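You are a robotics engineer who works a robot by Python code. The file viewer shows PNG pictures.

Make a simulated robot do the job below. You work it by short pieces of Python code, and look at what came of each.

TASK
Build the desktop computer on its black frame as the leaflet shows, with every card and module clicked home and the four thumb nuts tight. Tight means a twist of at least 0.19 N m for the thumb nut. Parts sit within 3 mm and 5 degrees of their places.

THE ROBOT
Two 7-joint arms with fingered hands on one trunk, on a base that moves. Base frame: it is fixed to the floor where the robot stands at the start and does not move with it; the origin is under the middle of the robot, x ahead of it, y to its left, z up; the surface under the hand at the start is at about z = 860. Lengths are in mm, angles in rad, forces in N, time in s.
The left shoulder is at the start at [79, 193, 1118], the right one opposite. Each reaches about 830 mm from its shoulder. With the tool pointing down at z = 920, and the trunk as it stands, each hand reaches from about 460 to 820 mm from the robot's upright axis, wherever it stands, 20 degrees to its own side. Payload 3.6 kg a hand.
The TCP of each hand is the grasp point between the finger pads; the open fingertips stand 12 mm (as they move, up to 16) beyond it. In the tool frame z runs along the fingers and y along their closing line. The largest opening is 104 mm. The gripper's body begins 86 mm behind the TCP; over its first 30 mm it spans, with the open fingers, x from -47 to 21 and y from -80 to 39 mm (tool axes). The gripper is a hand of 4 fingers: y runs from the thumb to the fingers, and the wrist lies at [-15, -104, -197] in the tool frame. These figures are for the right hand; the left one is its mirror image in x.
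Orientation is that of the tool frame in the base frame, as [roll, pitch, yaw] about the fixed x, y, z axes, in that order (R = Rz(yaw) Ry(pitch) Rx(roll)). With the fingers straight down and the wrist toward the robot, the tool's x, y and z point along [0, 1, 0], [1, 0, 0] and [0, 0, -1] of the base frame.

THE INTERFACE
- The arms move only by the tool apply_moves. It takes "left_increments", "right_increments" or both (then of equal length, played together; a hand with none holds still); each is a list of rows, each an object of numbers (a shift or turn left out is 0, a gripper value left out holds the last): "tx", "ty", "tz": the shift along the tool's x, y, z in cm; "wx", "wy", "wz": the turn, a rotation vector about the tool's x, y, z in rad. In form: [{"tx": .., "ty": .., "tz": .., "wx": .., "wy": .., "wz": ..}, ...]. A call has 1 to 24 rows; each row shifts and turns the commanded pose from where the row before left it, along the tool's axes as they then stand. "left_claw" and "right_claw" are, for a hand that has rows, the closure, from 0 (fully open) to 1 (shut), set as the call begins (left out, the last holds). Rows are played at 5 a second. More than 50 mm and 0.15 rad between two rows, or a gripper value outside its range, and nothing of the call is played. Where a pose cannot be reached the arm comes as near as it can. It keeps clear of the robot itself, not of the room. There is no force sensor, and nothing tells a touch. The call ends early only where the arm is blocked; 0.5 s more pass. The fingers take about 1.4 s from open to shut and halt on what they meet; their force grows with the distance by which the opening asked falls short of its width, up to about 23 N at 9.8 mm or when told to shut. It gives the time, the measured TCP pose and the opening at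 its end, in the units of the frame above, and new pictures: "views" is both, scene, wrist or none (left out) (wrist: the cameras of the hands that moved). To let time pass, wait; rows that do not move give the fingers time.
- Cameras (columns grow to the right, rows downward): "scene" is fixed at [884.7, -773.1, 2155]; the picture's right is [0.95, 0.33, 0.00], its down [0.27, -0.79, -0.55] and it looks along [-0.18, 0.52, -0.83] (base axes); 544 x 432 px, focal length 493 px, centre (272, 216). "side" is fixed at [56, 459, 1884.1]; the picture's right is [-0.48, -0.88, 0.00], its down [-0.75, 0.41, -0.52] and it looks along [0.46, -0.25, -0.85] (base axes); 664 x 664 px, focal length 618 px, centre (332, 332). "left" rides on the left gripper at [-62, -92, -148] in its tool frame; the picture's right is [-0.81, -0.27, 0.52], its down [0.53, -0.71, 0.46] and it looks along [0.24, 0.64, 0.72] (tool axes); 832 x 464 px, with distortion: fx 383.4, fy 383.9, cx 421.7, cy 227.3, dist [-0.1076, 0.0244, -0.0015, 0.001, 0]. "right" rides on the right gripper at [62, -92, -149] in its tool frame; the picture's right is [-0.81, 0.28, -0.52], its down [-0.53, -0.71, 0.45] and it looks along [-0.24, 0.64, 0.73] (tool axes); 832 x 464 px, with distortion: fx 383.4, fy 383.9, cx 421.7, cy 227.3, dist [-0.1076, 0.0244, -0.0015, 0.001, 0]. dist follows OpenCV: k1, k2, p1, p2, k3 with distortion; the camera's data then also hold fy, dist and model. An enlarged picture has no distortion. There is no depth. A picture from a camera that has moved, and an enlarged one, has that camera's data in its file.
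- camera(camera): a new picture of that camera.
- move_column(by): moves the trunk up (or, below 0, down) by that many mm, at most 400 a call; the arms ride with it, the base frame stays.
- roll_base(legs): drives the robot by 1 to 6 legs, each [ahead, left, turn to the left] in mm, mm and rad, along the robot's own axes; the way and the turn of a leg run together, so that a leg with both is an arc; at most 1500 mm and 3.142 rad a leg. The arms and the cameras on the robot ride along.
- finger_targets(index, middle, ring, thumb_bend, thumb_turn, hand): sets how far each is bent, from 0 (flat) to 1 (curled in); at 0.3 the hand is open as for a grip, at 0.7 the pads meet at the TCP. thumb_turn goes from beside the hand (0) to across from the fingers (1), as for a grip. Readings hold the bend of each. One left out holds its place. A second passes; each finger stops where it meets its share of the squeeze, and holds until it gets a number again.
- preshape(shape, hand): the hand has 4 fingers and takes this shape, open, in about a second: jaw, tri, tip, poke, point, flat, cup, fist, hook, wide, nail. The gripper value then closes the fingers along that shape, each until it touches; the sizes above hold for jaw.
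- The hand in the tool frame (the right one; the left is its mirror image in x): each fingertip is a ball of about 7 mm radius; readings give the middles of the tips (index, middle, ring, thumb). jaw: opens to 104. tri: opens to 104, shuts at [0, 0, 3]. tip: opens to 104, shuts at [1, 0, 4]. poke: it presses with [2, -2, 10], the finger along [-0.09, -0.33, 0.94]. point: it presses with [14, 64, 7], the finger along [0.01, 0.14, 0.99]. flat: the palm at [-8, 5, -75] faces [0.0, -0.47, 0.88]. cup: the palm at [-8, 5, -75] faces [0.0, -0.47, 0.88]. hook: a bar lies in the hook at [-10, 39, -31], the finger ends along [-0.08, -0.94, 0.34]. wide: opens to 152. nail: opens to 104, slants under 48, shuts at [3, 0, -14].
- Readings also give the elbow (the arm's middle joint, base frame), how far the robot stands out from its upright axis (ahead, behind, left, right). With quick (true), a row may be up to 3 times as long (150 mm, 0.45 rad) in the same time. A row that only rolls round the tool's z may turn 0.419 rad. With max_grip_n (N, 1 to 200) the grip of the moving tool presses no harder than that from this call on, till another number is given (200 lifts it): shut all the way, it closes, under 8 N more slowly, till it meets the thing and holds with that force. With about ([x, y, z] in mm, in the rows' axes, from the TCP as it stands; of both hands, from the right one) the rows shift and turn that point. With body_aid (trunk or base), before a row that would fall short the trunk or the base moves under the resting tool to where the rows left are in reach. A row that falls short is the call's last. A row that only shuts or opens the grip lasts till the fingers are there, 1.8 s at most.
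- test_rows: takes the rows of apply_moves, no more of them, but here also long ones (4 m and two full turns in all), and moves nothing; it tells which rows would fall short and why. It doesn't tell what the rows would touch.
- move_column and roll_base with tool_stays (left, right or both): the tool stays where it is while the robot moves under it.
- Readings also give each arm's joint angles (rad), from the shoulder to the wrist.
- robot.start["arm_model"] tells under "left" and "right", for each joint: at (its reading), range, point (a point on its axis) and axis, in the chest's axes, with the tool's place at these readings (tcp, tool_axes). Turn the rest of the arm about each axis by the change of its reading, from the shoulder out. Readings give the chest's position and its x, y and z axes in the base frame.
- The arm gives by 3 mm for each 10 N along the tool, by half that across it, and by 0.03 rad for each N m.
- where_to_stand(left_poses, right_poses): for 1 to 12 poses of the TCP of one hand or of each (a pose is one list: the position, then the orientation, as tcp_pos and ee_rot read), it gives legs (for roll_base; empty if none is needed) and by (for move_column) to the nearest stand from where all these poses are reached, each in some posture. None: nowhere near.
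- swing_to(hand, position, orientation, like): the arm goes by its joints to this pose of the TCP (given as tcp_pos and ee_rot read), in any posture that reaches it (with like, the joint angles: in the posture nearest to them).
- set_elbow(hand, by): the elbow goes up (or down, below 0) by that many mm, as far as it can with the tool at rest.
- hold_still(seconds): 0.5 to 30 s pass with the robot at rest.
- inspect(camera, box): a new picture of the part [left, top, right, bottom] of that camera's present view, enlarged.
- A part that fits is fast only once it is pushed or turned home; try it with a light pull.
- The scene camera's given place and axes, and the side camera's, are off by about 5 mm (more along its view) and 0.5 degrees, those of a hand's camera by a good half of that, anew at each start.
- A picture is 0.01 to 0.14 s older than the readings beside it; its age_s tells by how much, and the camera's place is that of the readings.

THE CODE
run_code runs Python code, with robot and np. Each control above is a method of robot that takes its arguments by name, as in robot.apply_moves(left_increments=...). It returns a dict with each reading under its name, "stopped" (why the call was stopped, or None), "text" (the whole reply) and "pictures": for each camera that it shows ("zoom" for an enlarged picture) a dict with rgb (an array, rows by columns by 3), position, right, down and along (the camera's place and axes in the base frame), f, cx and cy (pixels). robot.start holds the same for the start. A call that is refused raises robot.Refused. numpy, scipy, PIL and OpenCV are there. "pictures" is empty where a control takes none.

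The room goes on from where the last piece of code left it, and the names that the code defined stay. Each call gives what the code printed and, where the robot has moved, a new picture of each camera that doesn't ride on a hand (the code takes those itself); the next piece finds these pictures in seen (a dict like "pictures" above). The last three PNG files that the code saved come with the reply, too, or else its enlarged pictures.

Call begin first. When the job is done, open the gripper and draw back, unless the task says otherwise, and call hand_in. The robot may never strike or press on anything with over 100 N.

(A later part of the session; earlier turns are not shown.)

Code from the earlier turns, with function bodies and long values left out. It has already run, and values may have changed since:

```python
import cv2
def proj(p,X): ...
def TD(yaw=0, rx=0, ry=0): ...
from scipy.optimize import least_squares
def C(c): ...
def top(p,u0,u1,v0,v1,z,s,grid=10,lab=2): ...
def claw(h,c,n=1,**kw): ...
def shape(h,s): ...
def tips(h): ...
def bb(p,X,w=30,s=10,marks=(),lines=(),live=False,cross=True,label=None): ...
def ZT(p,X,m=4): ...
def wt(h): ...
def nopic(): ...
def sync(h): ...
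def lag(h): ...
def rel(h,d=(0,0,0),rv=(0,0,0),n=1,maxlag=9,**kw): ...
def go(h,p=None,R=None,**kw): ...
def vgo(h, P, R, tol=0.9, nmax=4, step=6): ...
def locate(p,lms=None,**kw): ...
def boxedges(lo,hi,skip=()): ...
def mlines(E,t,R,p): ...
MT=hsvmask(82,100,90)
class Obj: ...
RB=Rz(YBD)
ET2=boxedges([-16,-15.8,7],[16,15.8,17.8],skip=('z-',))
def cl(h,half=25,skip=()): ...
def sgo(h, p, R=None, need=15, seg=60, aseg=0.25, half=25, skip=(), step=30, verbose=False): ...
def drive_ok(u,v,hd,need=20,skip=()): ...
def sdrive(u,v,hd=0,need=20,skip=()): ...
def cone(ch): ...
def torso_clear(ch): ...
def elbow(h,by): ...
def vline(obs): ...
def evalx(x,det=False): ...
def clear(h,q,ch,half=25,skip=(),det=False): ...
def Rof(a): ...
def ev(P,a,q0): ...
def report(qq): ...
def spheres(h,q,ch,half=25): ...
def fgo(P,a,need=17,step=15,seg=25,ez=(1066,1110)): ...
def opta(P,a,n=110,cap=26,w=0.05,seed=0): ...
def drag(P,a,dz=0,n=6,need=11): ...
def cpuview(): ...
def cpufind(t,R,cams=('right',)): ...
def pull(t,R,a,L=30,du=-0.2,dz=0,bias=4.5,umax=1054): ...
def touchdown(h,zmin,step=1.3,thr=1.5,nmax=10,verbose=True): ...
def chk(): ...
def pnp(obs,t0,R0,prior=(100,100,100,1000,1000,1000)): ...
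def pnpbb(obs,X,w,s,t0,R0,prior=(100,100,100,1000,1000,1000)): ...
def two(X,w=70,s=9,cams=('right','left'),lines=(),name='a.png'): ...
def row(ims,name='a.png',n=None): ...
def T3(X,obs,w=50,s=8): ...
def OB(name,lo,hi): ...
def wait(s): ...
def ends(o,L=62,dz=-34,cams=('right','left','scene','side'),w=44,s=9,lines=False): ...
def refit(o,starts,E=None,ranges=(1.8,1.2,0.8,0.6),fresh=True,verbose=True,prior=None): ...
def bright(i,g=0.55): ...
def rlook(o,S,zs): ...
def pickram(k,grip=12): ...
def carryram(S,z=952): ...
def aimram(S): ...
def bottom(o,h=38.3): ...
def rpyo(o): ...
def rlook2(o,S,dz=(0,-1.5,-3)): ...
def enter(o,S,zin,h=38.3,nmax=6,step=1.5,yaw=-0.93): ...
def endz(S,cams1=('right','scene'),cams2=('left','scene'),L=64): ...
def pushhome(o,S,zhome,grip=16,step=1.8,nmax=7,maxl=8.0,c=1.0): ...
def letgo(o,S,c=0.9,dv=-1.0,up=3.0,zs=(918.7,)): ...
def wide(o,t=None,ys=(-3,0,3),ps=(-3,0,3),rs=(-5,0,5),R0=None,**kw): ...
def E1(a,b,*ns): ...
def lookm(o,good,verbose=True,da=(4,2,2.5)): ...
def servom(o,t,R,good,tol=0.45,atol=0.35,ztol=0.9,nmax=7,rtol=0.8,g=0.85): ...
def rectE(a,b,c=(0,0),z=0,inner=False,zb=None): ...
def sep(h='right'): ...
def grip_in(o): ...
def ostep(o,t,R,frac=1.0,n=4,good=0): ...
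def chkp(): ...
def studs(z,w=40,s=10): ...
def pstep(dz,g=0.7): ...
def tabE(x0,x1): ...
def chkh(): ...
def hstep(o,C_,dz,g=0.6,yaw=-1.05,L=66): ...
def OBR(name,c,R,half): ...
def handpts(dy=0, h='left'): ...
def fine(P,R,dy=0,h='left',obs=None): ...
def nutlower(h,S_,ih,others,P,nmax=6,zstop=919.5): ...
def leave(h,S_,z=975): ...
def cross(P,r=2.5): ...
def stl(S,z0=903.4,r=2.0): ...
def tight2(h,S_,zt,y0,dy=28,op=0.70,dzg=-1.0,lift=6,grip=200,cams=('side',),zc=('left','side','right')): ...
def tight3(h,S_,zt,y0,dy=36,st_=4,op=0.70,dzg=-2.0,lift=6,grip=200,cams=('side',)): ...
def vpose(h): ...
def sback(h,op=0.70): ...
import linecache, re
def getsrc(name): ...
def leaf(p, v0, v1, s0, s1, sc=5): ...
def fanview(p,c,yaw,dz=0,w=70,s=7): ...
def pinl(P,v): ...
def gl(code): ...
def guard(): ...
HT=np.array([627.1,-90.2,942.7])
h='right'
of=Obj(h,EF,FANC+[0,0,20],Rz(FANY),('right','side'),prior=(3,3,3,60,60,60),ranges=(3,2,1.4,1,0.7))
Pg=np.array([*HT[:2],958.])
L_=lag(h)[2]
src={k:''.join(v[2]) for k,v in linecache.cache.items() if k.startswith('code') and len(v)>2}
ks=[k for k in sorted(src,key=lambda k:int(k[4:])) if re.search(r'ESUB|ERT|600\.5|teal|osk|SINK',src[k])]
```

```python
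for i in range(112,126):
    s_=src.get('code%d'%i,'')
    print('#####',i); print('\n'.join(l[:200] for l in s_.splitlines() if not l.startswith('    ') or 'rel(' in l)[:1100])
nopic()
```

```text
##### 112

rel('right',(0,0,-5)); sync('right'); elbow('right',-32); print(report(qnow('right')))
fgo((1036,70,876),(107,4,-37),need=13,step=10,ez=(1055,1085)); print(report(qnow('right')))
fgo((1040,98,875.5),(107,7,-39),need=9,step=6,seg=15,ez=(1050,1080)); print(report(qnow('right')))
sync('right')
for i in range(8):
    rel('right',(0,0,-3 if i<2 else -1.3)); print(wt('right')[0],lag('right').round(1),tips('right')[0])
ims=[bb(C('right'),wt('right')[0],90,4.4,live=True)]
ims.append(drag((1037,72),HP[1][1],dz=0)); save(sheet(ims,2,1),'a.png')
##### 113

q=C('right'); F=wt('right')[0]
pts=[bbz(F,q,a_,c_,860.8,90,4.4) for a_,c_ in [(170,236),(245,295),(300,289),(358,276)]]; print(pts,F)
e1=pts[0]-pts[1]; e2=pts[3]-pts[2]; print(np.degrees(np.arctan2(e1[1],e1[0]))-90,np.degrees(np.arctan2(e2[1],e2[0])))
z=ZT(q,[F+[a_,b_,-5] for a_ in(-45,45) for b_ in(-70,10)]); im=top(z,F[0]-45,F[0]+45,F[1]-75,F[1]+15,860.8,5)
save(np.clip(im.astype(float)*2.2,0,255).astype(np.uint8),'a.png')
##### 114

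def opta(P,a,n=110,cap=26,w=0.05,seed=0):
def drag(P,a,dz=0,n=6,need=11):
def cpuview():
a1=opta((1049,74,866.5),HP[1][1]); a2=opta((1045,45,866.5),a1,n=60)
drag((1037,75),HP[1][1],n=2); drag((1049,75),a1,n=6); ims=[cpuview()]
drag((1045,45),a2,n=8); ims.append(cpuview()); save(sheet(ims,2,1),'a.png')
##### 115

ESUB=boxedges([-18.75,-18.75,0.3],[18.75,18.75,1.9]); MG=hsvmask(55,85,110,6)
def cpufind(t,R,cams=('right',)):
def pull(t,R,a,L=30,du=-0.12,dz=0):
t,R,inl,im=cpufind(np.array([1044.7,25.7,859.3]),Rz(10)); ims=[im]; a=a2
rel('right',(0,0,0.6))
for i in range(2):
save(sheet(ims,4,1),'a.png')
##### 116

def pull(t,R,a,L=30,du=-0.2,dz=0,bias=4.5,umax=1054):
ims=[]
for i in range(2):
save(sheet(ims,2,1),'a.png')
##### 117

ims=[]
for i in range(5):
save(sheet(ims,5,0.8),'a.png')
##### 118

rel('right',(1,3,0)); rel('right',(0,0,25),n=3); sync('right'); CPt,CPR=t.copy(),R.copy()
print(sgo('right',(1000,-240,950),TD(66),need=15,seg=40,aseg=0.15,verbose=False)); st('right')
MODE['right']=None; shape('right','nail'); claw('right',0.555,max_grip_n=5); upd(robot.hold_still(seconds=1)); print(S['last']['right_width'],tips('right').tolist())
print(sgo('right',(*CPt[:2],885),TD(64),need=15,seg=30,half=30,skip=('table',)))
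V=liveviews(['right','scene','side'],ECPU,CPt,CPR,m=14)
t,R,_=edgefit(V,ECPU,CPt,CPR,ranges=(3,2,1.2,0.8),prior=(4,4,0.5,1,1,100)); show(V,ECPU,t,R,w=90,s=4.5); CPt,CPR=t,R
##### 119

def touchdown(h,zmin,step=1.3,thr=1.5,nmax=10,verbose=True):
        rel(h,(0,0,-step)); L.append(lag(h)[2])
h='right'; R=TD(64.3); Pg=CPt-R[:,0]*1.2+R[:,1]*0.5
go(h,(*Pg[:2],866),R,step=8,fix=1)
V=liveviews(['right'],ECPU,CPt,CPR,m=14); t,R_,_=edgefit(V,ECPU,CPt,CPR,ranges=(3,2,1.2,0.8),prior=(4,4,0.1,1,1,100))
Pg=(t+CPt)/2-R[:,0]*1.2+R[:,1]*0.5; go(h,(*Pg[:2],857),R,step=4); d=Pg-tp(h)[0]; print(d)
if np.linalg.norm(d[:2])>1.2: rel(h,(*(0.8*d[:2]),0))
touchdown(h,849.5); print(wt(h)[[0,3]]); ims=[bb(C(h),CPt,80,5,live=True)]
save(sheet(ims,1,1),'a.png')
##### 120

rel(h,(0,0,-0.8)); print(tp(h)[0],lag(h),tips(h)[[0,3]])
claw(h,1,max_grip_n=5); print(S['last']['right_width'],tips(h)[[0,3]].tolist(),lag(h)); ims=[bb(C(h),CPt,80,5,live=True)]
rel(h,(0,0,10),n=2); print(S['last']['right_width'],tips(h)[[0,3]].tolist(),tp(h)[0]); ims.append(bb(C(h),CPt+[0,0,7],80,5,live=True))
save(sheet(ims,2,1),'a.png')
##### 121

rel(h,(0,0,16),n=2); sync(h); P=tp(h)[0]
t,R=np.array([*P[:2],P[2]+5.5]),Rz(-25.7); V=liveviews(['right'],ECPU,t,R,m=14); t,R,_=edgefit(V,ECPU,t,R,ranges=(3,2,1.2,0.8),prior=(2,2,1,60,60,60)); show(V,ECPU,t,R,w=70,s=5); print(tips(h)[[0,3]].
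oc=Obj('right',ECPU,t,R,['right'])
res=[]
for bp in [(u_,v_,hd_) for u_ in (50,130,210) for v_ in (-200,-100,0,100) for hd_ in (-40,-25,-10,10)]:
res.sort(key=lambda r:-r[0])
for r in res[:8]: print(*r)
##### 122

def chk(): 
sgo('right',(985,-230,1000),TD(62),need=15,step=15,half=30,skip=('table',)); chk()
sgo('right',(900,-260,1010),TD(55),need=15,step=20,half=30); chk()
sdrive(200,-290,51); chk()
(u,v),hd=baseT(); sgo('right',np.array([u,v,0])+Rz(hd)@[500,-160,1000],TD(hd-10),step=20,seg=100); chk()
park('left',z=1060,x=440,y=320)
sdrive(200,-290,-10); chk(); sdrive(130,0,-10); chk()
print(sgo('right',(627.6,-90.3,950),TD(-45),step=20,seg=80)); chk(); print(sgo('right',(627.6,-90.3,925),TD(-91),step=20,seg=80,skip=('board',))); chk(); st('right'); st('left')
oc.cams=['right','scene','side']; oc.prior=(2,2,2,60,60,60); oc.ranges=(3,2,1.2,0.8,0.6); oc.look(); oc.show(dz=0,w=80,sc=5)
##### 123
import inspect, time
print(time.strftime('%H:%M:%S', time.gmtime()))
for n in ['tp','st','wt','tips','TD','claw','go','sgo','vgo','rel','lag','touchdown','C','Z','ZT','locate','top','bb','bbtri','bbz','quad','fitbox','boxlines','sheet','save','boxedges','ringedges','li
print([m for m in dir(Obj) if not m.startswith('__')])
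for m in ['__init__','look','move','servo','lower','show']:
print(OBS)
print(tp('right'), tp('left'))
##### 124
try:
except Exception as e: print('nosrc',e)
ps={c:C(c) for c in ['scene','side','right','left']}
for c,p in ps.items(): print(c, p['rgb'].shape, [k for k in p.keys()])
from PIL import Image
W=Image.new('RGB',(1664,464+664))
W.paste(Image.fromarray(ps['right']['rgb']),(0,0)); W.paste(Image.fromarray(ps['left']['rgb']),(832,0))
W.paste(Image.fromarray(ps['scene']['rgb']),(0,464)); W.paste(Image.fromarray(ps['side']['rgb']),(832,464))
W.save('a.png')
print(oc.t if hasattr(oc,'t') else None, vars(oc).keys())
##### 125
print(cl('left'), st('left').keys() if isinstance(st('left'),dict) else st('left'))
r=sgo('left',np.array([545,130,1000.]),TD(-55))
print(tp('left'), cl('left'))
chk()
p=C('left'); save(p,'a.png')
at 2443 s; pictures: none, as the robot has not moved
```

```python
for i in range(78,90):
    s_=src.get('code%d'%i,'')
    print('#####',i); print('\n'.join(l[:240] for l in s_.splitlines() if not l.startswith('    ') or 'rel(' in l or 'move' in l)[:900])
nopic()
```

```text
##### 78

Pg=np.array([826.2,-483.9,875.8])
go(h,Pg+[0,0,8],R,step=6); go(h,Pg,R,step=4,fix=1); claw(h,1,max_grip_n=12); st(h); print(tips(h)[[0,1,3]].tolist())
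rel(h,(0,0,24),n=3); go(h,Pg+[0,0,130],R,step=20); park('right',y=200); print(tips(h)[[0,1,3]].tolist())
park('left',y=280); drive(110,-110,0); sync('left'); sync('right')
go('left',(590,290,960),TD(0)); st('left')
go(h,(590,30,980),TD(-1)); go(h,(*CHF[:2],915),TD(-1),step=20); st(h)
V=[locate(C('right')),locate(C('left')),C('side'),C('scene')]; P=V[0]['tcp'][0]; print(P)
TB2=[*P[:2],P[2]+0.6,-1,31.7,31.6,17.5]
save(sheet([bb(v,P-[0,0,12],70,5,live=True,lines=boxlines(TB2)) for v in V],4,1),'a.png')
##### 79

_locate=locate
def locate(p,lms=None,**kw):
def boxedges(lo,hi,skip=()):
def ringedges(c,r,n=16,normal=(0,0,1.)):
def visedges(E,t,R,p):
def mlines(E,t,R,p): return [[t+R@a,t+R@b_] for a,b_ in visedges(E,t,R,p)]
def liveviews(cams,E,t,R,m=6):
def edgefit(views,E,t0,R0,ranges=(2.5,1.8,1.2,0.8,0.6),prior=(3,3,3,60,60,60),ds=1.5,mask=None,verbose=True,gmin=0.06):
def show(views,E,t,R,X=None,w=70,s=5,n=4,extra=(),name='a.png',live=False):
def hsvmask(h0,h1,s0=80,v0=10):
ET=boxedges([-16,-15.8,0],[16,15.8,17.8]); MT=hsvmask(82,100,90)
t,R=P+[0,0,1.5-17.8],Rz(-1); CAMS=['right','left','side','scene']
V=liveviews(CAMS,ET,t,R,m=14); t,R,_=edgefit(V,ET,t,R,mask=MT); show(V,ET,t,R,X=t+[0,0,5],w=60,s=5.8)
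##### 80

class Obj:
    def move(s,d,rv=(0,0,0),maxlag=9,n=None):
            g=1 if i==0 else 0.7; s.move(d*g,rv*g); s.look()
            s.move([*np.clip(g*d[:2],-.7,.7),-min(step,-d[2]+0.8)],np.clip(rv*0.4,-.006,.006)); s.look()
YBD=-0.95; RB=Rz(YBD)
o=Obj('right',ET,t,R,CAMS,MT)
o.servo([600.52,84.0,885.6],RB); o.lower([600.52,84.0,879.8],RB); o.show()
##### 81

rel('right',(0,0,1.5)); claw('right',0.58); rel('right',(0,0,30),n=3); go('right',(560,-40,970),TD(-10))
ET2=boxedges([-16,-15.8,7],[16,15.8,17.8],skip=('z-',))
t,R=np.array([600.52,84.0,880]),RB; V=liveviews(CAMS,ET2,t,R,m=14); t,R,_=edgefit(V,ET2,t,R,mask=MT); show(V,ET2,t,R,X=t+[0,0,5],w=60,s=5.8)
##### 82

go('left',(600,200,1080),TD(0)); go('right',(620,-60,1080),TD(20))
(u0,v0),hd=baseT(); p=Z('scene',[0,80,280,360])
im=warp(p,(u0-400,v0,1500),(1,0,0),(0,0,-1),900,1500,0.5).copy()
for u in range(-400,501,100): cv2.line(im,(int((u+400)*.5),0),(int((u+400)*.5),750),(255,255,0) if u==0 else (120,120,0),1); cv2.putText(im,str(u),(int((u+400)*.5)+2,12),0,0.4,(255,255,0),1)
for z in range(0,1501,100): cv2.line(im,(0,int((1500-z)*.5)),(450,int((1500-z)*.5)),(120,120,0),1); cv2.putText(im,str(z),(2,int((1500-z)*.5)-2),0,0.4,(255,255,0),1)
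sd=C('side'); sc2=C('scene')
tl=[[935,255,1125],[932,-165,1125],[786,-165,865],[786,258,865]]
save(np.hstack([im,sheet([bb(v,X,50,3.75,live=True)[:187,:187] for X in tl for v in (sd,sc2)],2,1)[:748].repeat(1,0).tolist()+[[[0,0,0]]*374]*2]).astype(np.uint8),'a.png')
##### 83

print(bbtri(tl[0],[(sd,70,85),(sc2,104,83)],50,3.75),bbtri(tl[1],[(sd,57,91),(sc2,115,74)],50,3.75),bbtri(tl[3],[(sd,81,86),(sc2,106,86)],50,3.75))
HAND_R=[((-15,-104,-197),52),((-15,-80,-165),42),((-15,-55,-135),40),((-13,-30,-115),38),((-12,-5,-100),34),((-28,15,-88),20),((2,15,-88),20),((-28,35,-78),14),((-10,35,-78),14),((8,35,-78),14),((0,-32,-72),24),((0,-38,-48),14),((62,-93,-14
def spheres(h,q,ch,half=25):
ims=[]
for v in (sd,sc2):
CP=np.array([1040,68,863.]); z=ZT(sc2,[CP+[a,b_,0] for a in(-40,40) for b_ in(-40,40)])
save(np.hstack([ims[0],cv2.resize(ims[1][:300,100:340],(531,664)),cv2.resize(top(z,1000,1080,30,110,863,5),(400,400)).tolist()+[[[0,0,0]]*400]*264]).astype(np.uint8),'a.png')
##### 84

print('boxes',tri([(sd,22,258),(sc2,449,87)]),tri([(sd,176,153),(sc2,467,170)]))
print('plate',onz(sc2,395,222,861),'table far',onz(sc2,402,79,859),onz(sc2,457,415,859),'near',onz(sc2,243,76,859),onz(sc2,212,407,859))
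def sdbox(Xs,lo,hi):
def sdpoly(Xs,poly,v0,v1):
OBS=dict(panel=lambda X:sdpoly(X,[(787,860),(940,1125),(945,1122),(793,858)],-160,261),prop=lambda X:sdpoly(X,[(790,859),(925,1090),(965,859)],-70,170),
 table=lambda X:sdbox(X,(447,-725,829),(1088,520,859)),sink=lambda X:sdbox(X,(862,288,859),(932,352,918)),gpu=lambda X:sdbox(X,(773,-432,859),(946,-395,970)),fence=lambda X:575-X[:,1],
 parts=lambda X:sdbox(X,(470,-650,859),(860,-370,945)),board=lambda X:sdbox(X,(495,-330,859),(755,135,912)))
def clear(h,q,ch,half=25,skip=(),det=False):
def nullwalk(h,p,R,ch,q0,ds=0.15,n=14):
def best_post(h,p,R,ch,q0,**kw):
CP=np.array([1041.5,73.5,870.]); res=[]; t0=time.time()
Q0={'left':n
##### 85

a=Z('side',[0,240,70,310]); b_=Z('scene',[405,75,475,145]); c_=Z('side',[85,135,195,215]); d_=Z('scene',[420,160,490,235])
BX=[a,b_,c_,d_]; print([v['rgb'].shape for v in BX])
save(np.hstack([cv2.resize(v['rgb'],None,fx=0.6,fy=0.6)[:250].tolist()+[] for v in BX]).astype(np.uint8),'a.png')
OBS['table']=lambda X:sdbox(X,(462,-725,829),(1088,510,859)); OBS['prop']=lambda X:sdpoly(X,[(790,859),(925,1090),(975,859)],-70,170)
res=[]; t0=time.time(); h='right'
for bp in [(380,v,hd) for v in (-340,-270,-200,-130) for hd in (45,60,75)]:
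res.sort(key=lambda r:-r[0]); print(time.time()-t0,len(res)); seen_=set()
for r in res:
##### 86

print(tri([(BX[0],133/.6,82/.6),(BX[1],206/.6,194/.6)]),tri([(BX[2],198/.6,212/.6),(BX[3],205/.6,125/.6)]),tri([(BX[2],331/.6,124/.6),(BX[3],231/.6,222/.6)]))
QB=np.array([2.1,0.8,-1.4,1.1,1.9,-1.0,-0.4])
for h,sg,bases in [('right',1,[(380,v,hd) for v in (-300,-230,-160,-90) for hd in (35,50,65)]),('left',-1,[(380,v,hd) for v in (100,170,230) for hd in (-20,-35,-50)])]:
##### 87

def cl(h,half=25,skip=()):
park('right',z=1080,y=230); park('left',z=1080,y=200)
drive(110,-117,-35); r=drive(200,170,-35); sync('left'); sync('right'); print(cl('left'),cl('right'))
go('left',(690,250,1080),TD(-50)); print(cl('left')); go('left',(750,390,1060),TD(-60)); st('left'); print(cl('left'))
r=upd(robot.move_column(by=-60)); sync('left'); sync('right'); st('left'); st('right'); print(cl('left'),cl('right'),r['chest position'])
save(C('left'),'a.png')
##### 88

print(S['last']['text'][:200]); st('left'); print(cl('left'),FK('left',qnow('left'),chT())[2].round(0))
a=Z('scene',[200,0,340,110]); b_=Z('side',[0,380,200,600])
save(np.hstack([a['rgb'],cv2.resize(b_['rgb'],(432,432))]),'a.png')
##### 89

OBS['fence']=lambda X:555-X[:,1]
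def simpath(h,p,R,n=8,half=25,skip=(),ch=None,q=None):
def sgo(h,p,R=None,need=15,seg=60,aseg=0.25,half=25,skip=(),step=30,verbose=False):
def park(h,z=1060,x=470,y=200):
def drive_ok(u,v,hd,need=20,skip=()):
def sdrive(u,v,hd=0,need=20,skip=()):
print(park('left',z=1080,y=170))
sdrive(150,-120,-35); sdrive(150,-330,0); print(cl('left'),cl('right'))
at 2443 s; pictures: none, as the robot has not moved
```

```python
guard()
sgo('right',np.array([640,-190,1040.]),TD(10))
TS=np.array([600.52,84.0,879.7])
h='left'
claw(h,0.55,max_grip_n=14)
sgo(h,np.array([*TS[:2],990.]),TD(-1))
sgo(h,np.array([*TS[:2],925.]),TD(-1),skip=('board',))
ot=Obj(h,ET2,TS,RB,('left','right','side','scene'),mask=MT,prior=(1,1,1,20,20,20),ranges=(1.4,1,0.7,0.6))
for i in range(2): ot.look(held=False)
ot.show(dz=8,w=60,sc=6.5)
```

```text
obj [600.44  84.13 879.88] rpy [ 0.52  0.41 -1.44] inl 173 slip [-0.1  0.1  0.2] lag [0. 0. 0.]
obj [600.41  84.15 879.94] rpy [ 0.71  0.56 -1.55] inl 176 slip [-0.   0.   0.1] lag [0. 0. 0.]
at 2450 s; pictures: scene, side, a.png
```

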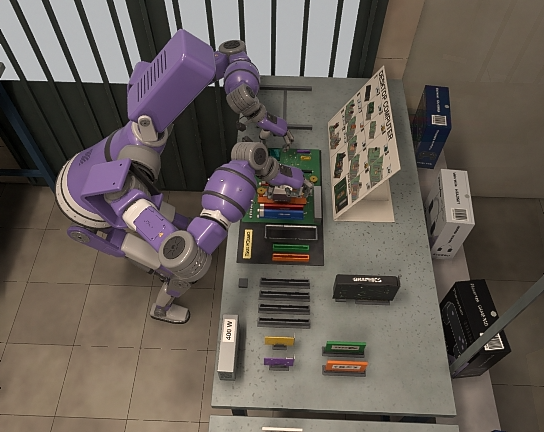

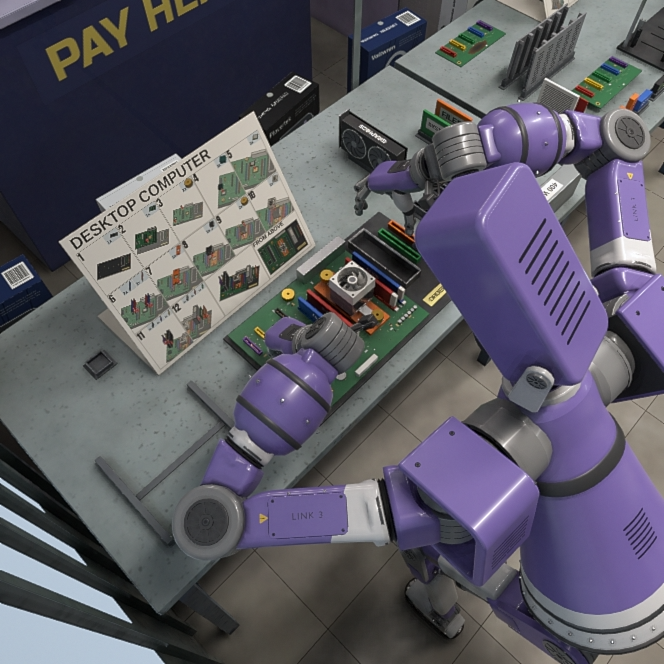

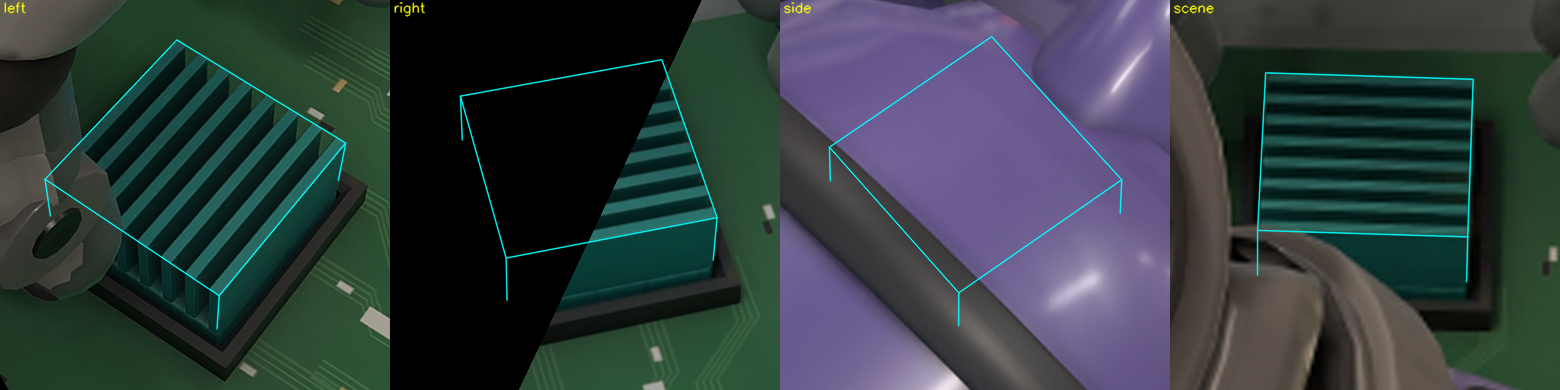

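```python
Pg=np.array([*TS[:2],896.5])
vgo(h,Pg+[0,0,8],TD(-1),tol=1.0); vgo(h,Pg,TD(-1),tol=1.0,nmax=2)
ot.cams=('left','right','scene'); ot.minl=25
ot.look(held=False)
claw(h,1,n=3,max_grip_n=18); sync(h); ot.look(held=False); print(grip_in(ot))
for i in range(6):
    rel(h,(0,0,-1.4),n=2); ot.look(held=False)
    if lag(h)[2]>6.0: break
print(grip_in(ot))
L_=lag(h)[2]; rel(h,(0,0,L_-0.8),n=3); ot.look(held=False)
for d in ((0,1.5,0),(0,-3,0),(0,1.5,0)):
    rel(h,d,n=2); ot.look(held=False)
ot.show(dz=8,w=60,sc=6.5,n=3)
```

```text
obj [600.42  84.2  879.86] rpy [ 0.76  0.57 -1.53] inl 168 slip [ 0.   0.1 -0.1] lag [0. 0. 0.]
obj [600.85  83.93 880.17] rpy [ 0.99  1.21 -0.93] inl 152 slip [ 0.4 -0.3  0.3] lag [0. 0. 0.]
[ 19.6  -8.   13.9  19.6   9.1  13.  -21.2   0.2  13.7]
obj [600.77  83.89 880.15] rpy [ 1.13  1.45 -0.8 ] inl 153 slip [-0.1 -0.  -0. ] lag [ 0.1 -0.1  1.3]
obj [600.71  83.91 880.01] rpy [ 1.18  1.41 -0.69] inl 151 slip [-0.1  0.  -0.1] lag [ 0.3 -0.1  2.4]
obj [600.67  83.88 879.78] rpy [ 0.97  1.11 -0.58] inl 152 slip [-0.  -0.  -0.2] lag [1.5 0.3 2.4]
obj [600.7   83.89 879.73] rpy [ 0.89  0.95 -0.6 ] inl 152 slip [ 0.  0. -0.] lag [1.6 0.2 3.5]
obj [600.72  83.93 879.68] rpy [ 0.86  0.86 -0.62] inl 152 slip [ 0.  0. -0.] lag [1.8 0.2 4.8]
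obj [600.76  83.91 879.69] rpy [ 0.84  0.81 -0.66] inl 153 slip [ 0. -0.  0.] lag [1.7 0.1 4.9]
[ 20.3  -8.   10.7  21.7   9.1  10.1 -20.    1.5  10.6]
obj [600.75  83.95 879.67] rpy [ 0.84  0.78 -0.67] inl 157 slip [-0.  0. -0.] lag [1.5 0.2 1.1]
obj [600.65  84.05 879.74] rpy [ 0.78  0.78 -0.93] inl 155 slip [-0.1  0.1  0.1] lag [ 1.5 -1.6  3.3]
obj [600.72  83.94 879.74] rpy [ 0.76  0.74 -0.81] inl 152 slip [ 0.1 -0.1  0. ] lag [1.7 0.9 3.2]
obj [600.73  83.98 879.66] rpy [ 0.81  0.75 -0.82] inl 152 slip [ 0.   0.  -0.1] lag [ 1.5 -0.6  3.3]
at 2462 s; pictures: scene, side, a.png
```

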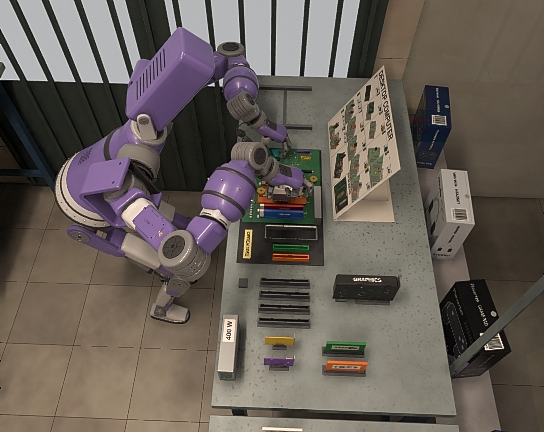

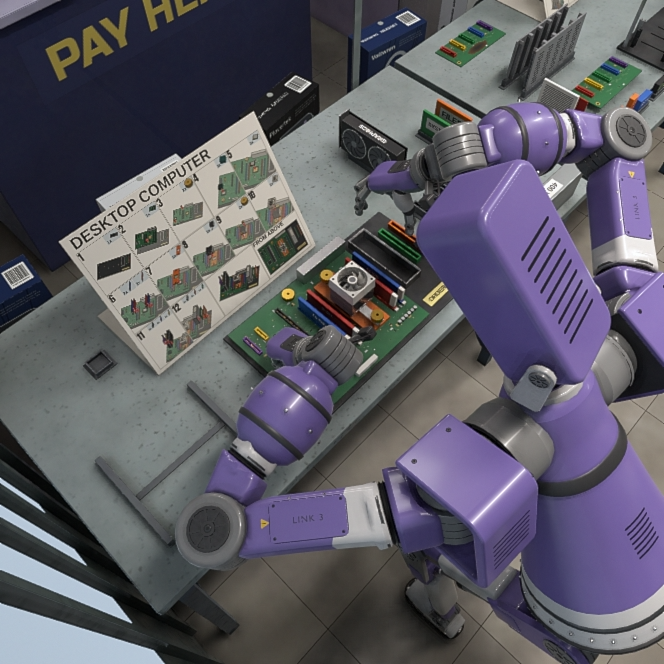

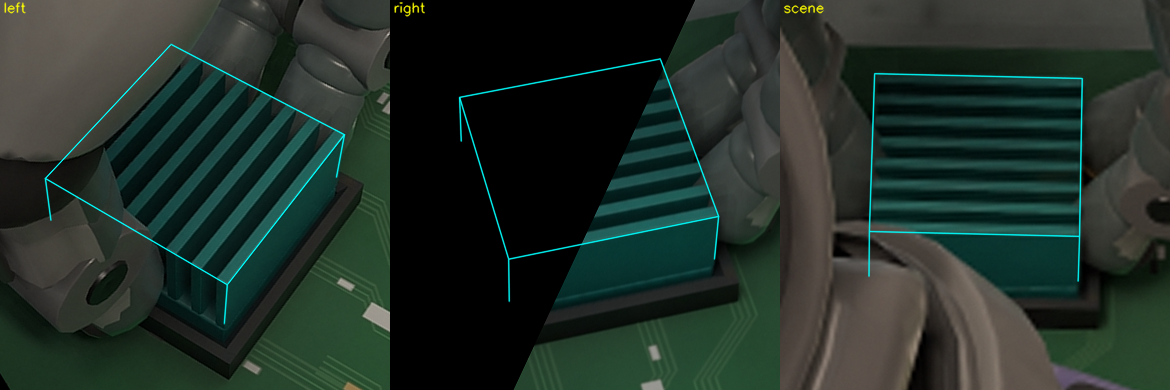

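```python
rel(h,(0,0,2.5),n=2); claw(h,0.55,n=2); sync(h); rel(h,(0,0,30),n=3); ot.look(held=False)
go(h,np.array([*TS[:2],950.]),TD(-1)); shape(h,'poke'); print(tips(h).round(1).tolist())
t_=tips(h)[0]; Pp=np.array([*TS[:2],0])-TD(-1)@t_; Pp[2]=897.5+12.3
vgo(h,Pp+[0,0,12],TD(-1),tol=1.0); print(wt(h)[0]); ot.look(held=False)
rel(h,(0,0,-9),n=3); sync(h)
for i in range(10):
    rel(h,(0,0,-1.6),n=2); ot.look(held=False)
    if lag(h)[2]>7.0: break
print(wt(h)[0]); ot.show(dz=8,w=60,sc=6.5,n=3)
rel(h,(0,0,25),n=3); ot.look(held=False)
```

```text
obj [600.27  84.11 879.77] rpy [ 0.77  0.7  -1.61] inl 178 slip [-0.5  0.1  0.1] lag [ 0.8  1.1 -0.6]
[[-1.8, 5.4, 4.0], [9.0, -2.6, -45.2], [24.8, -7.6, -50.3], [-11.4, 1.2, -38.9]]
[595.6  85.2 920. ]
obj [600.29  84.05 879.77] rpy [ 0.65  0.6  -1.72] inl 165 slip [ 0.  -0.1  0. ] lag [0. 0. 0.]
obj [600.33  84.03 879.71] rpy [ 0.55  0.5  -1.75] inl 157 slip [ 0.  -0.  -0.1] lag [-1.4 -0.6  0.3]
obj [600.28  84.31 879.6 ] rpy [ 0.39  0.38 -1.51] inl 154 slip [-0.   0.3 -0.1] lag [-0.2  2.   1.4]
obj [600.46  84.08 879.81] rpy [ 0.49  0.42 -1.49] inl 156 slip [ 0.2 -0.2  0.2] lag [0.  2.6 1.3]
obj [600.46  84.08 879.81] rpy [ 0.47  0.38 -1.45] inl 155 slip [-0. -0.  0.] lag [0.4 2.6 3.1]
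obj [600.47  84.07 879.77] rpy [ 0.4   0.3  -1.43] inl 157 slip [ 0. -0. -0.] lag [0.  1.6 5.9]
obj [600.46  84.09 879.81] rpy [ 0.47  0.39 -1.47] inl 156 slip [-0.  0.  0.] lag [-0.5  1.6  7.3]
[594.8  84.4 906.1]
obj [600.5   84.11 879.86] rpy [ 0.52  0.38 -1.45] inl 165 slip [0. 0. 0.] lag [ 0.3  1.7 -1.7]
at 2476 s; pictures: scene, side, a.png
```

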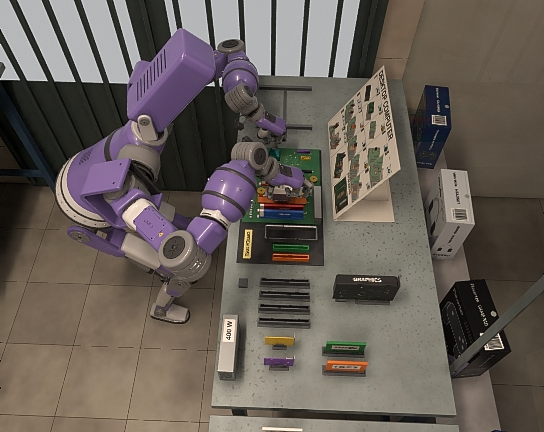

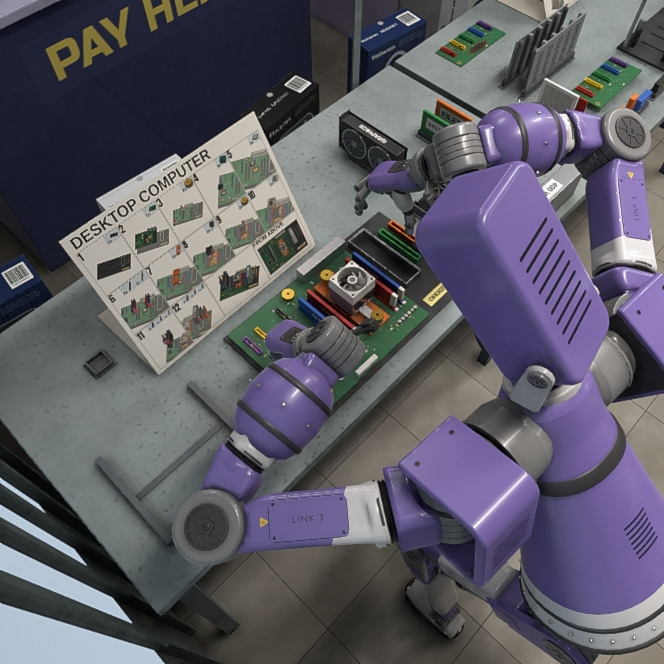

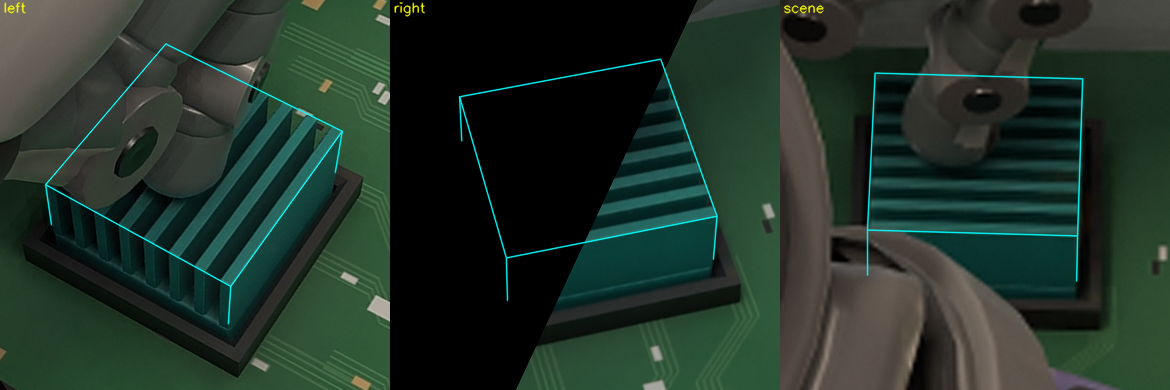

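```python
go(h,np.array([590,90,990.]),TD(-1)); shape(h,'tri'); claw(h,0.7)
sgo(h,np.array([660,190,965.]),TD(-10))
sgo('right',np.array([700,-70,1020.]),TD(25))
VS=[locate(C('left')),locate(C('right')),C('side'),C('scene')]
print([v.get('nLM') for v in VS])
ims=[]
for v in VS:
    z_=ZT(v,[[a_,b_,888] for a_ in (620,750) for b_ in (0,125)]); ims.append(bright(top(z_,620,750,0,125,888,3.4),0.7))
row(ims,'a.png')
row([VS[0]['rgb'],VS[1]['rgb']],'b.png')
```

```text
[136, 160, None, None]
at 2485 s; pictures: scene, side, a.png, b.png
```

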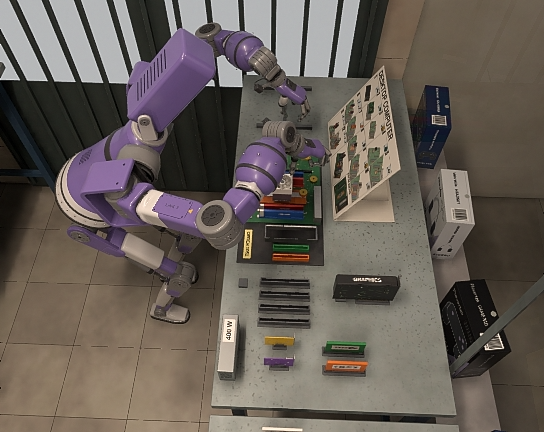

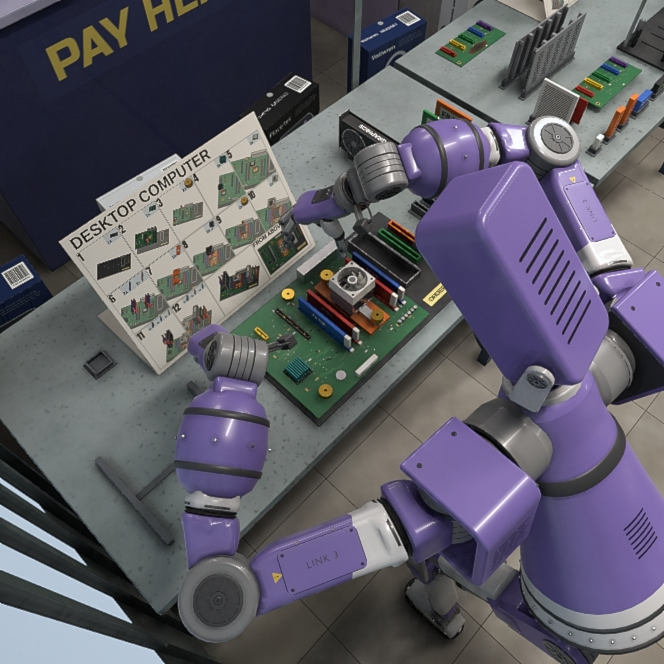

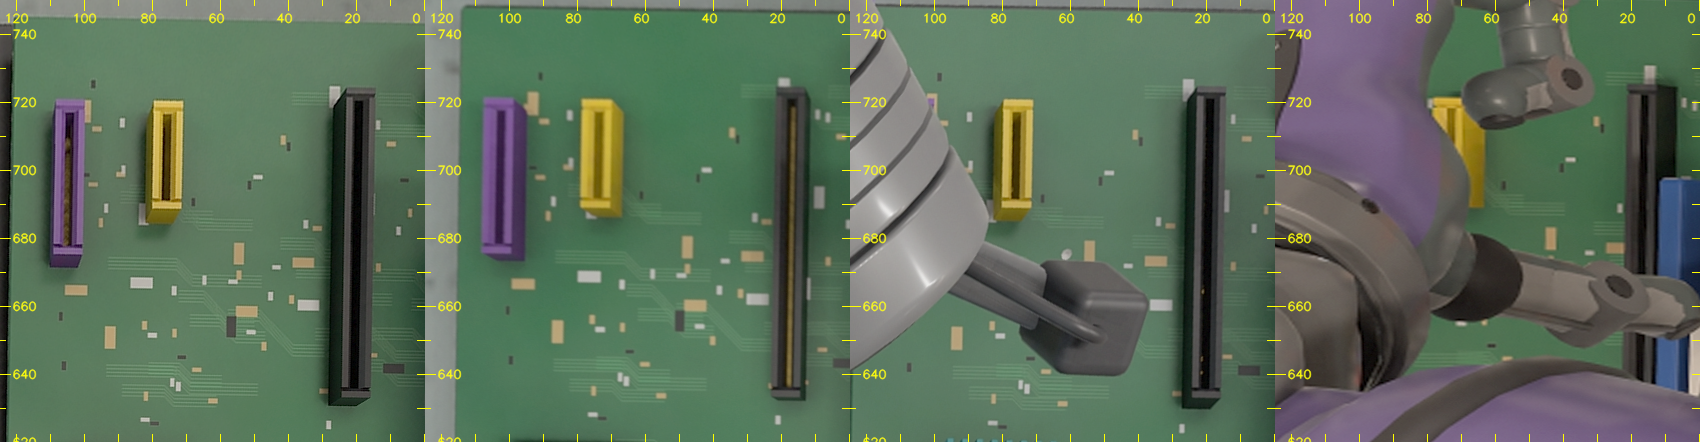

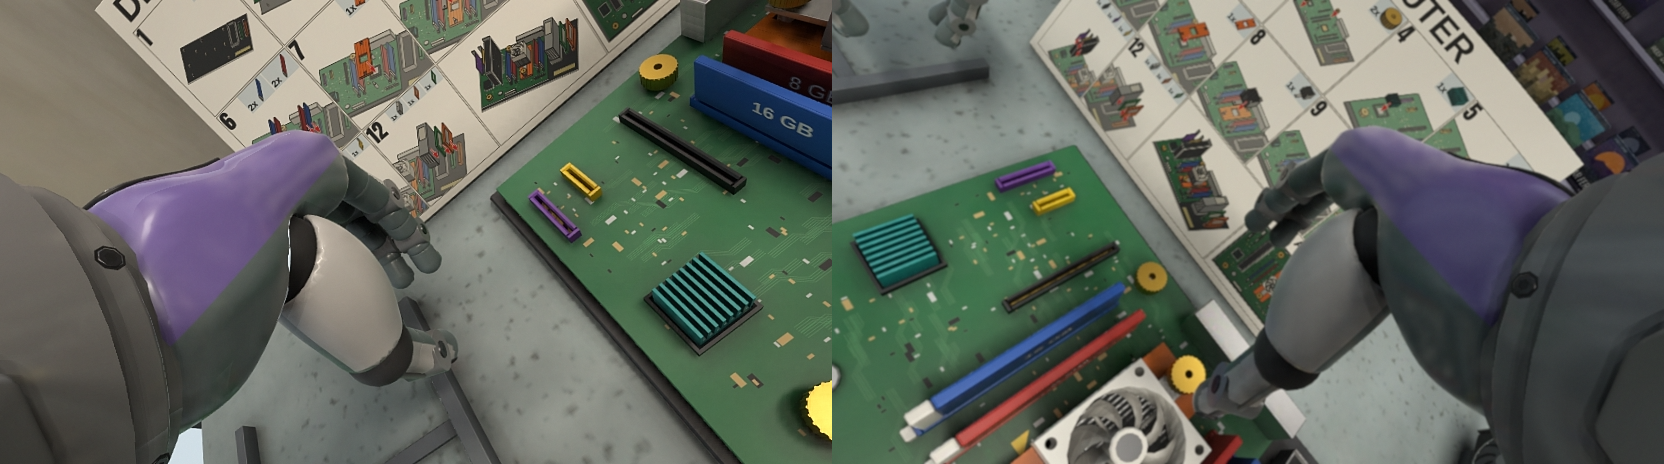

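```python
print(getsrc('visedges'))
def xform(E,t,R): return [(t+R@a,t+R@b_,[R@n for n in ns]) for a,b_,ns in E]
def parfit(views,fn,p0,sig,ranges=(2.0,1.4,1.0,0.7,0.5),ds=1.5,gmin=0.06,mask=None,vis=None):
    p0=np.array(p0,float); sig=np.array(sig,float); p=p0.copy()
    for v in views:
        if 'lg' not in v: v['lg']=cv2.GaussianBlur(np.log(v['rgb'].astype(np.float32)+12),(0,0),0.8)
    for rg in ranges:
        E=fn(p); I_=[];F_=[];Nn=[];Dd=[];W=[]
        for v in views:
            H,Wd=v['rgb'].shape[:2]
            for k,(a,b_,ns) in enumerate(E):
                m=(a+b_)/2
                if not any(n@(v['position']-m)>0 for n in ns): continue
                L=np.linalg.norm(b_-a); n=max(1,int(L/ds)); fr=(np.arange(n)+.5)/n; X=a+(b_-a)*fr[:,None]; tg=(b_-a)/L
                d=X-v['position']; d/=np.linalg.norm(d,axis=1)[:,None]; nr=np.cross(d,tg); sn=np.linalg.norm(nr,axis=1)
                if sn.mean()<0.2: continue
                nr/=sn[:,None]; ss=np.arange(-rg-.3,rg+.31,0.1)
                G=X[:,None,None,:]+nr[:,None,None,:]*ss[None,:,None,None]+tg*np.array([-.6,0,.6])[None,None,:,None]*min(1,L/n/1.5)
                uv=(proj(v,G.reshape(-1,3)).reshape(n,-1,2)-.5).astype(np.float32); ok=(uv.min((1,2))>2)&(uv[...,0].max(1)<Wd-3)&(uv[...,1].max(1)<H-3)
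                if vis is not None: ok&=vis(X,v['position'],p)
                I=cv2.remap(v['lg'],uv[...,0],uv[...,1],cv2.INTER_LINEAR).reshape(n,len(ss),3,3).mean(2)
                g=np.linalg.norm(I[:,6:]-I[:,:-6],axis=2); s2=ss[3:-3]
                g=cv2.GaussianBlur(g.astype(np.float32),(5,1),1.0); pk=np.zeros_like(g,bool); pk[:,1:-1]=(g[:,1:-1]>=g[:,2:])&(g[:,1:-1]>g[:,:-2])
                sc_=np.sqrt(g)*pk*np.exp(-0.5*(s2/rg)**2); j=sc_.argmax(1); gm=g[np.arange(n),j]*pk[np.arange(n),j]
                for i in np.nonzero(ok&(gm>gmin))[0]:
                    I_.append(k); F_.append(fr[i]); Nn.append(nr[i]); Dd.append(nr[i]@X[i]+s2[j[i]]); W.append(min(1,gm[i]/0.3)*L/n/1.5)
        I_,F_,Nn,Dd,W=map(np.array,(I_,F_,Nn,Dd,W))
        def f(p):
            E=fn(p); A=np.array([e[0] for e in E]); Bq=np.array([e[1] for e in E]); return np.sum((A[I_]+(Bq-A)[I_]*F_[:,None])*Nn,1)-Dd
        for it in range(3):
            e=f(p); w=np.sqrt(W/(1+(e/(0.3*rg))**2)); p=least_squares(lambda p:np.concatenate([f(p)*w/0.8,(p-p0)/sig]),p,max_nfev=4).x
    e=f(p); return p,int((np.abs(e)<0.3).sum()),len(e)
def slotE(p):
    u,v,z,L,Wd,l,w=p
    E=boxedges((-L/2,-Wd/2,878.9-z),(L/2,Wd/2,0))+rectE(l/2,w/2,inner=True)
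    return xform(E,np.array([u,v,z]),RB)
SLP={}; ims=[]
for nm,p0 in (('black',(678.5,18.2,889.3,91,8.4,86,3.6)),('yellow',(705,74.5,887,32,8.4,27,3.6)),('purple',(697.7,104.2,887,46,8.4,41,3.6))):
    V=[ZT(v,[[p0[0]+a_*(p0[3]/2+8),p0[1]+b_*12,885] for a_ in(-1,1) for b_ in(-1,1)]) for v in VS[:(3 if nm!='purple' else 2)]]
    p,inl,n=parfit(V,slotE,p0,(2,2,2,3,1,3,1)); SLP[nm]=p; print(nm,p.round(2),inl,n)
    for v in V[:2]: ims.append(bright(bb(v,np.array([p[0]-(p[3]/2-14),p[1],p[2]-2]),40,7,lines=mlines(slotE(p),np.zeros(3),np.eye(3),v),cross=False),0.7))
    for v in V[:2]: ims.append(bright(bb(v,np.array([p[0]+(p[3]/2-14),p[1],p[2]-2]),40,7,lines=mlines(slotE(p),np.zeros(3),np.eye(3),v),cross=False),0.7))
row(ims[:4],'a.png',4); row(ims[4:],'b.png',4)
```

```text
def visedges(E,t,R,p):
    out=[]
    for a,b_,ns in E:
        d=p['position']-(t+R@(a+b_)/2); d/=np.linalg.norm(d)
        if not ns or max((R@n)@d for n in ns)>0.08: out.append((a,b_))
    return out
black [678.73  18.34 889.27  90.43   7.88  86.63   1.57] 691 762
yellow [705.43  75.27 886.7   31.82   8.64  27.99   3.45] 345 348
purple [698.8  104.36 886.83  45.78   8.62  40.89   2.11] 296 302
at 2485 s; pictures: a.png, b.png
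```

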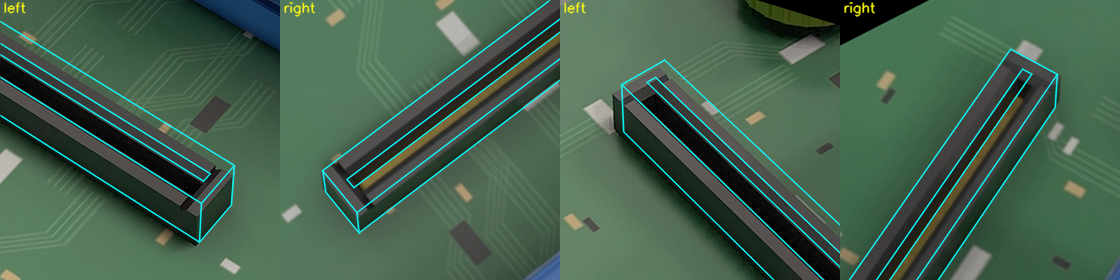

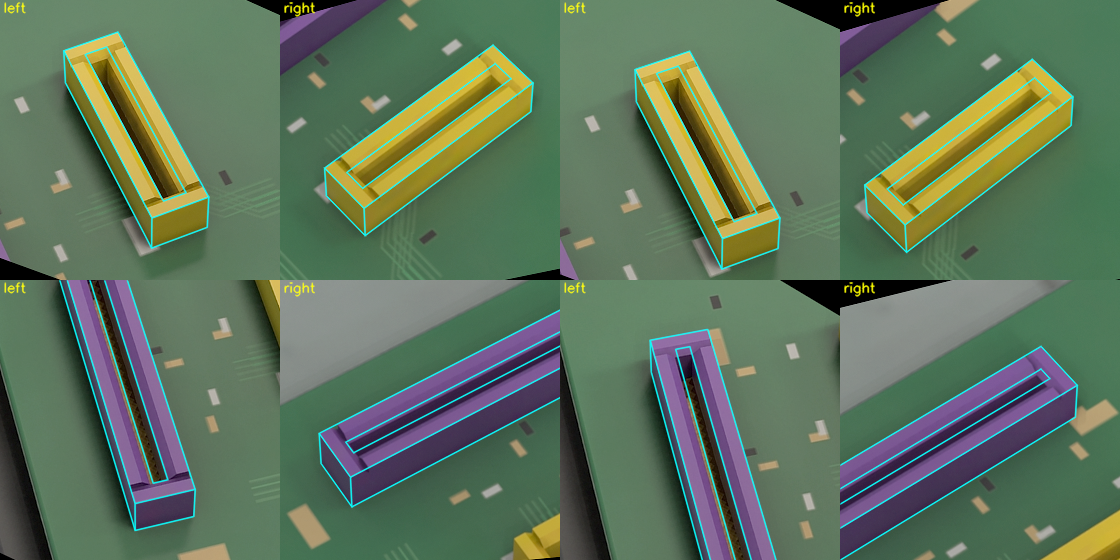

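```python
p0=(678.5,18.2,889.3,91,8.4,86,3.6)
V=[ZT(v,[[p0[0]+a_*(p0[3]/2+8),p0[1]+b_*12,885] for a_ in(-1,1) for b_ in(-1,1)]) for v in VS[:3]]
def slotE2(p):
    u,v,z,L,Wd=p; return xform(boxedges((-L/2,-Wd/2,878.9-z),(L/2,Wd/2,0)),np.array([u,v,z]),RB)
res=[]
for z_ in (886.8,887.8,888.8,889.8):
    for v_ in (18,19):
        p,inl,n=parfit(V,slotE2,(678.7,v_,z_,91.5,8.64),(2,2,2,3,0.1),ranges=(1.0,0.7,0.5)); res.append((inl,p)); print(p.round(2),inl,n)
p=max(res,key=lambda r:r[0])[1]; ims=[]
for s_ in (-1,1):
    for v in V: ims.append(bright(bb(v,np.array([p[0]+s_*(p[3]/2-6),p[1],p[2]-2]),28,10,lines=mlines(slotE2(p),np.zeros(3),np.eye(3),v),cross=False),0.5))
row(ims,'a.png',6)
```

```text
[679.45  18.76 886.57  91.76   8.66] 592 634
[679.45  18.77 886.58  91.76   8.67] 603 632
[678.56  17.99 889.35  90.71   8.63] 391 411
[679.45  18.77 886.59  91.76   8.67] 605 632
[678.61  17.99 889.38  90.59   8.63] 401 409
[679.44  18.77 886.6   91.75   8.66] 597 633
[678.59  17.99 889.37  90.55   8.62] 397 405
[679.4   18.89 891.18  91.64   8.7 ] 361 406
at 2485 s; pictures: a.png
```

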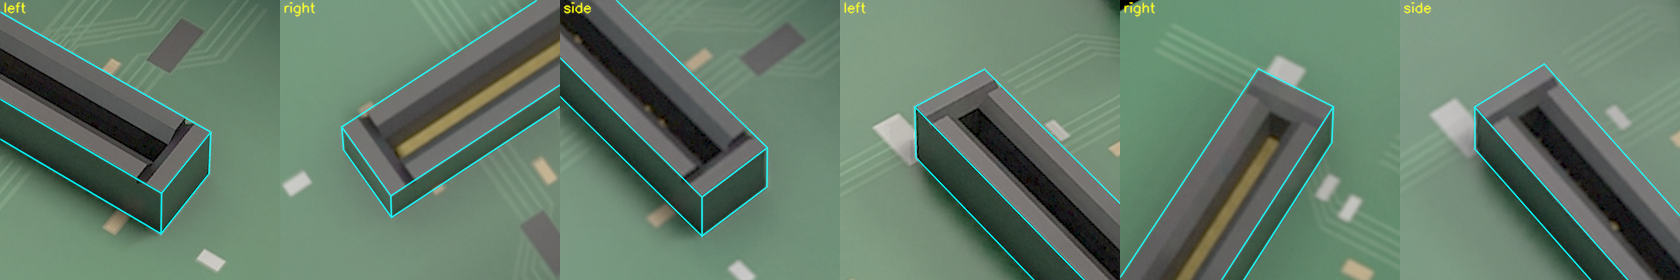

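```python
SLOT={'black':np.array([679.45,18.77,886.6]),'yellow':np.array([705.43,75.27,886.7]),'purple':np.array([698.8,104.36,886.8])}
ps,pd=C('scene'),C('side')
row([bright(bb(v,np.array([625,-597,895.]),150,4.5,live=True,cross=False),0.7) for v in (ps,pd)],'a.png')
row([bright(bb(v,np.array([860,-415,915.]),230,3.2,live=True,cross=False),0.6) for v in (ps,pd)],'b.png')
row([leaf(VS[1],165,260,-32,55,7),leaf(VS[0],-70,25,-32,55,7)],'c.png')
```

```text
at 2485 s; pictures: a.png, b.png, c.png
```

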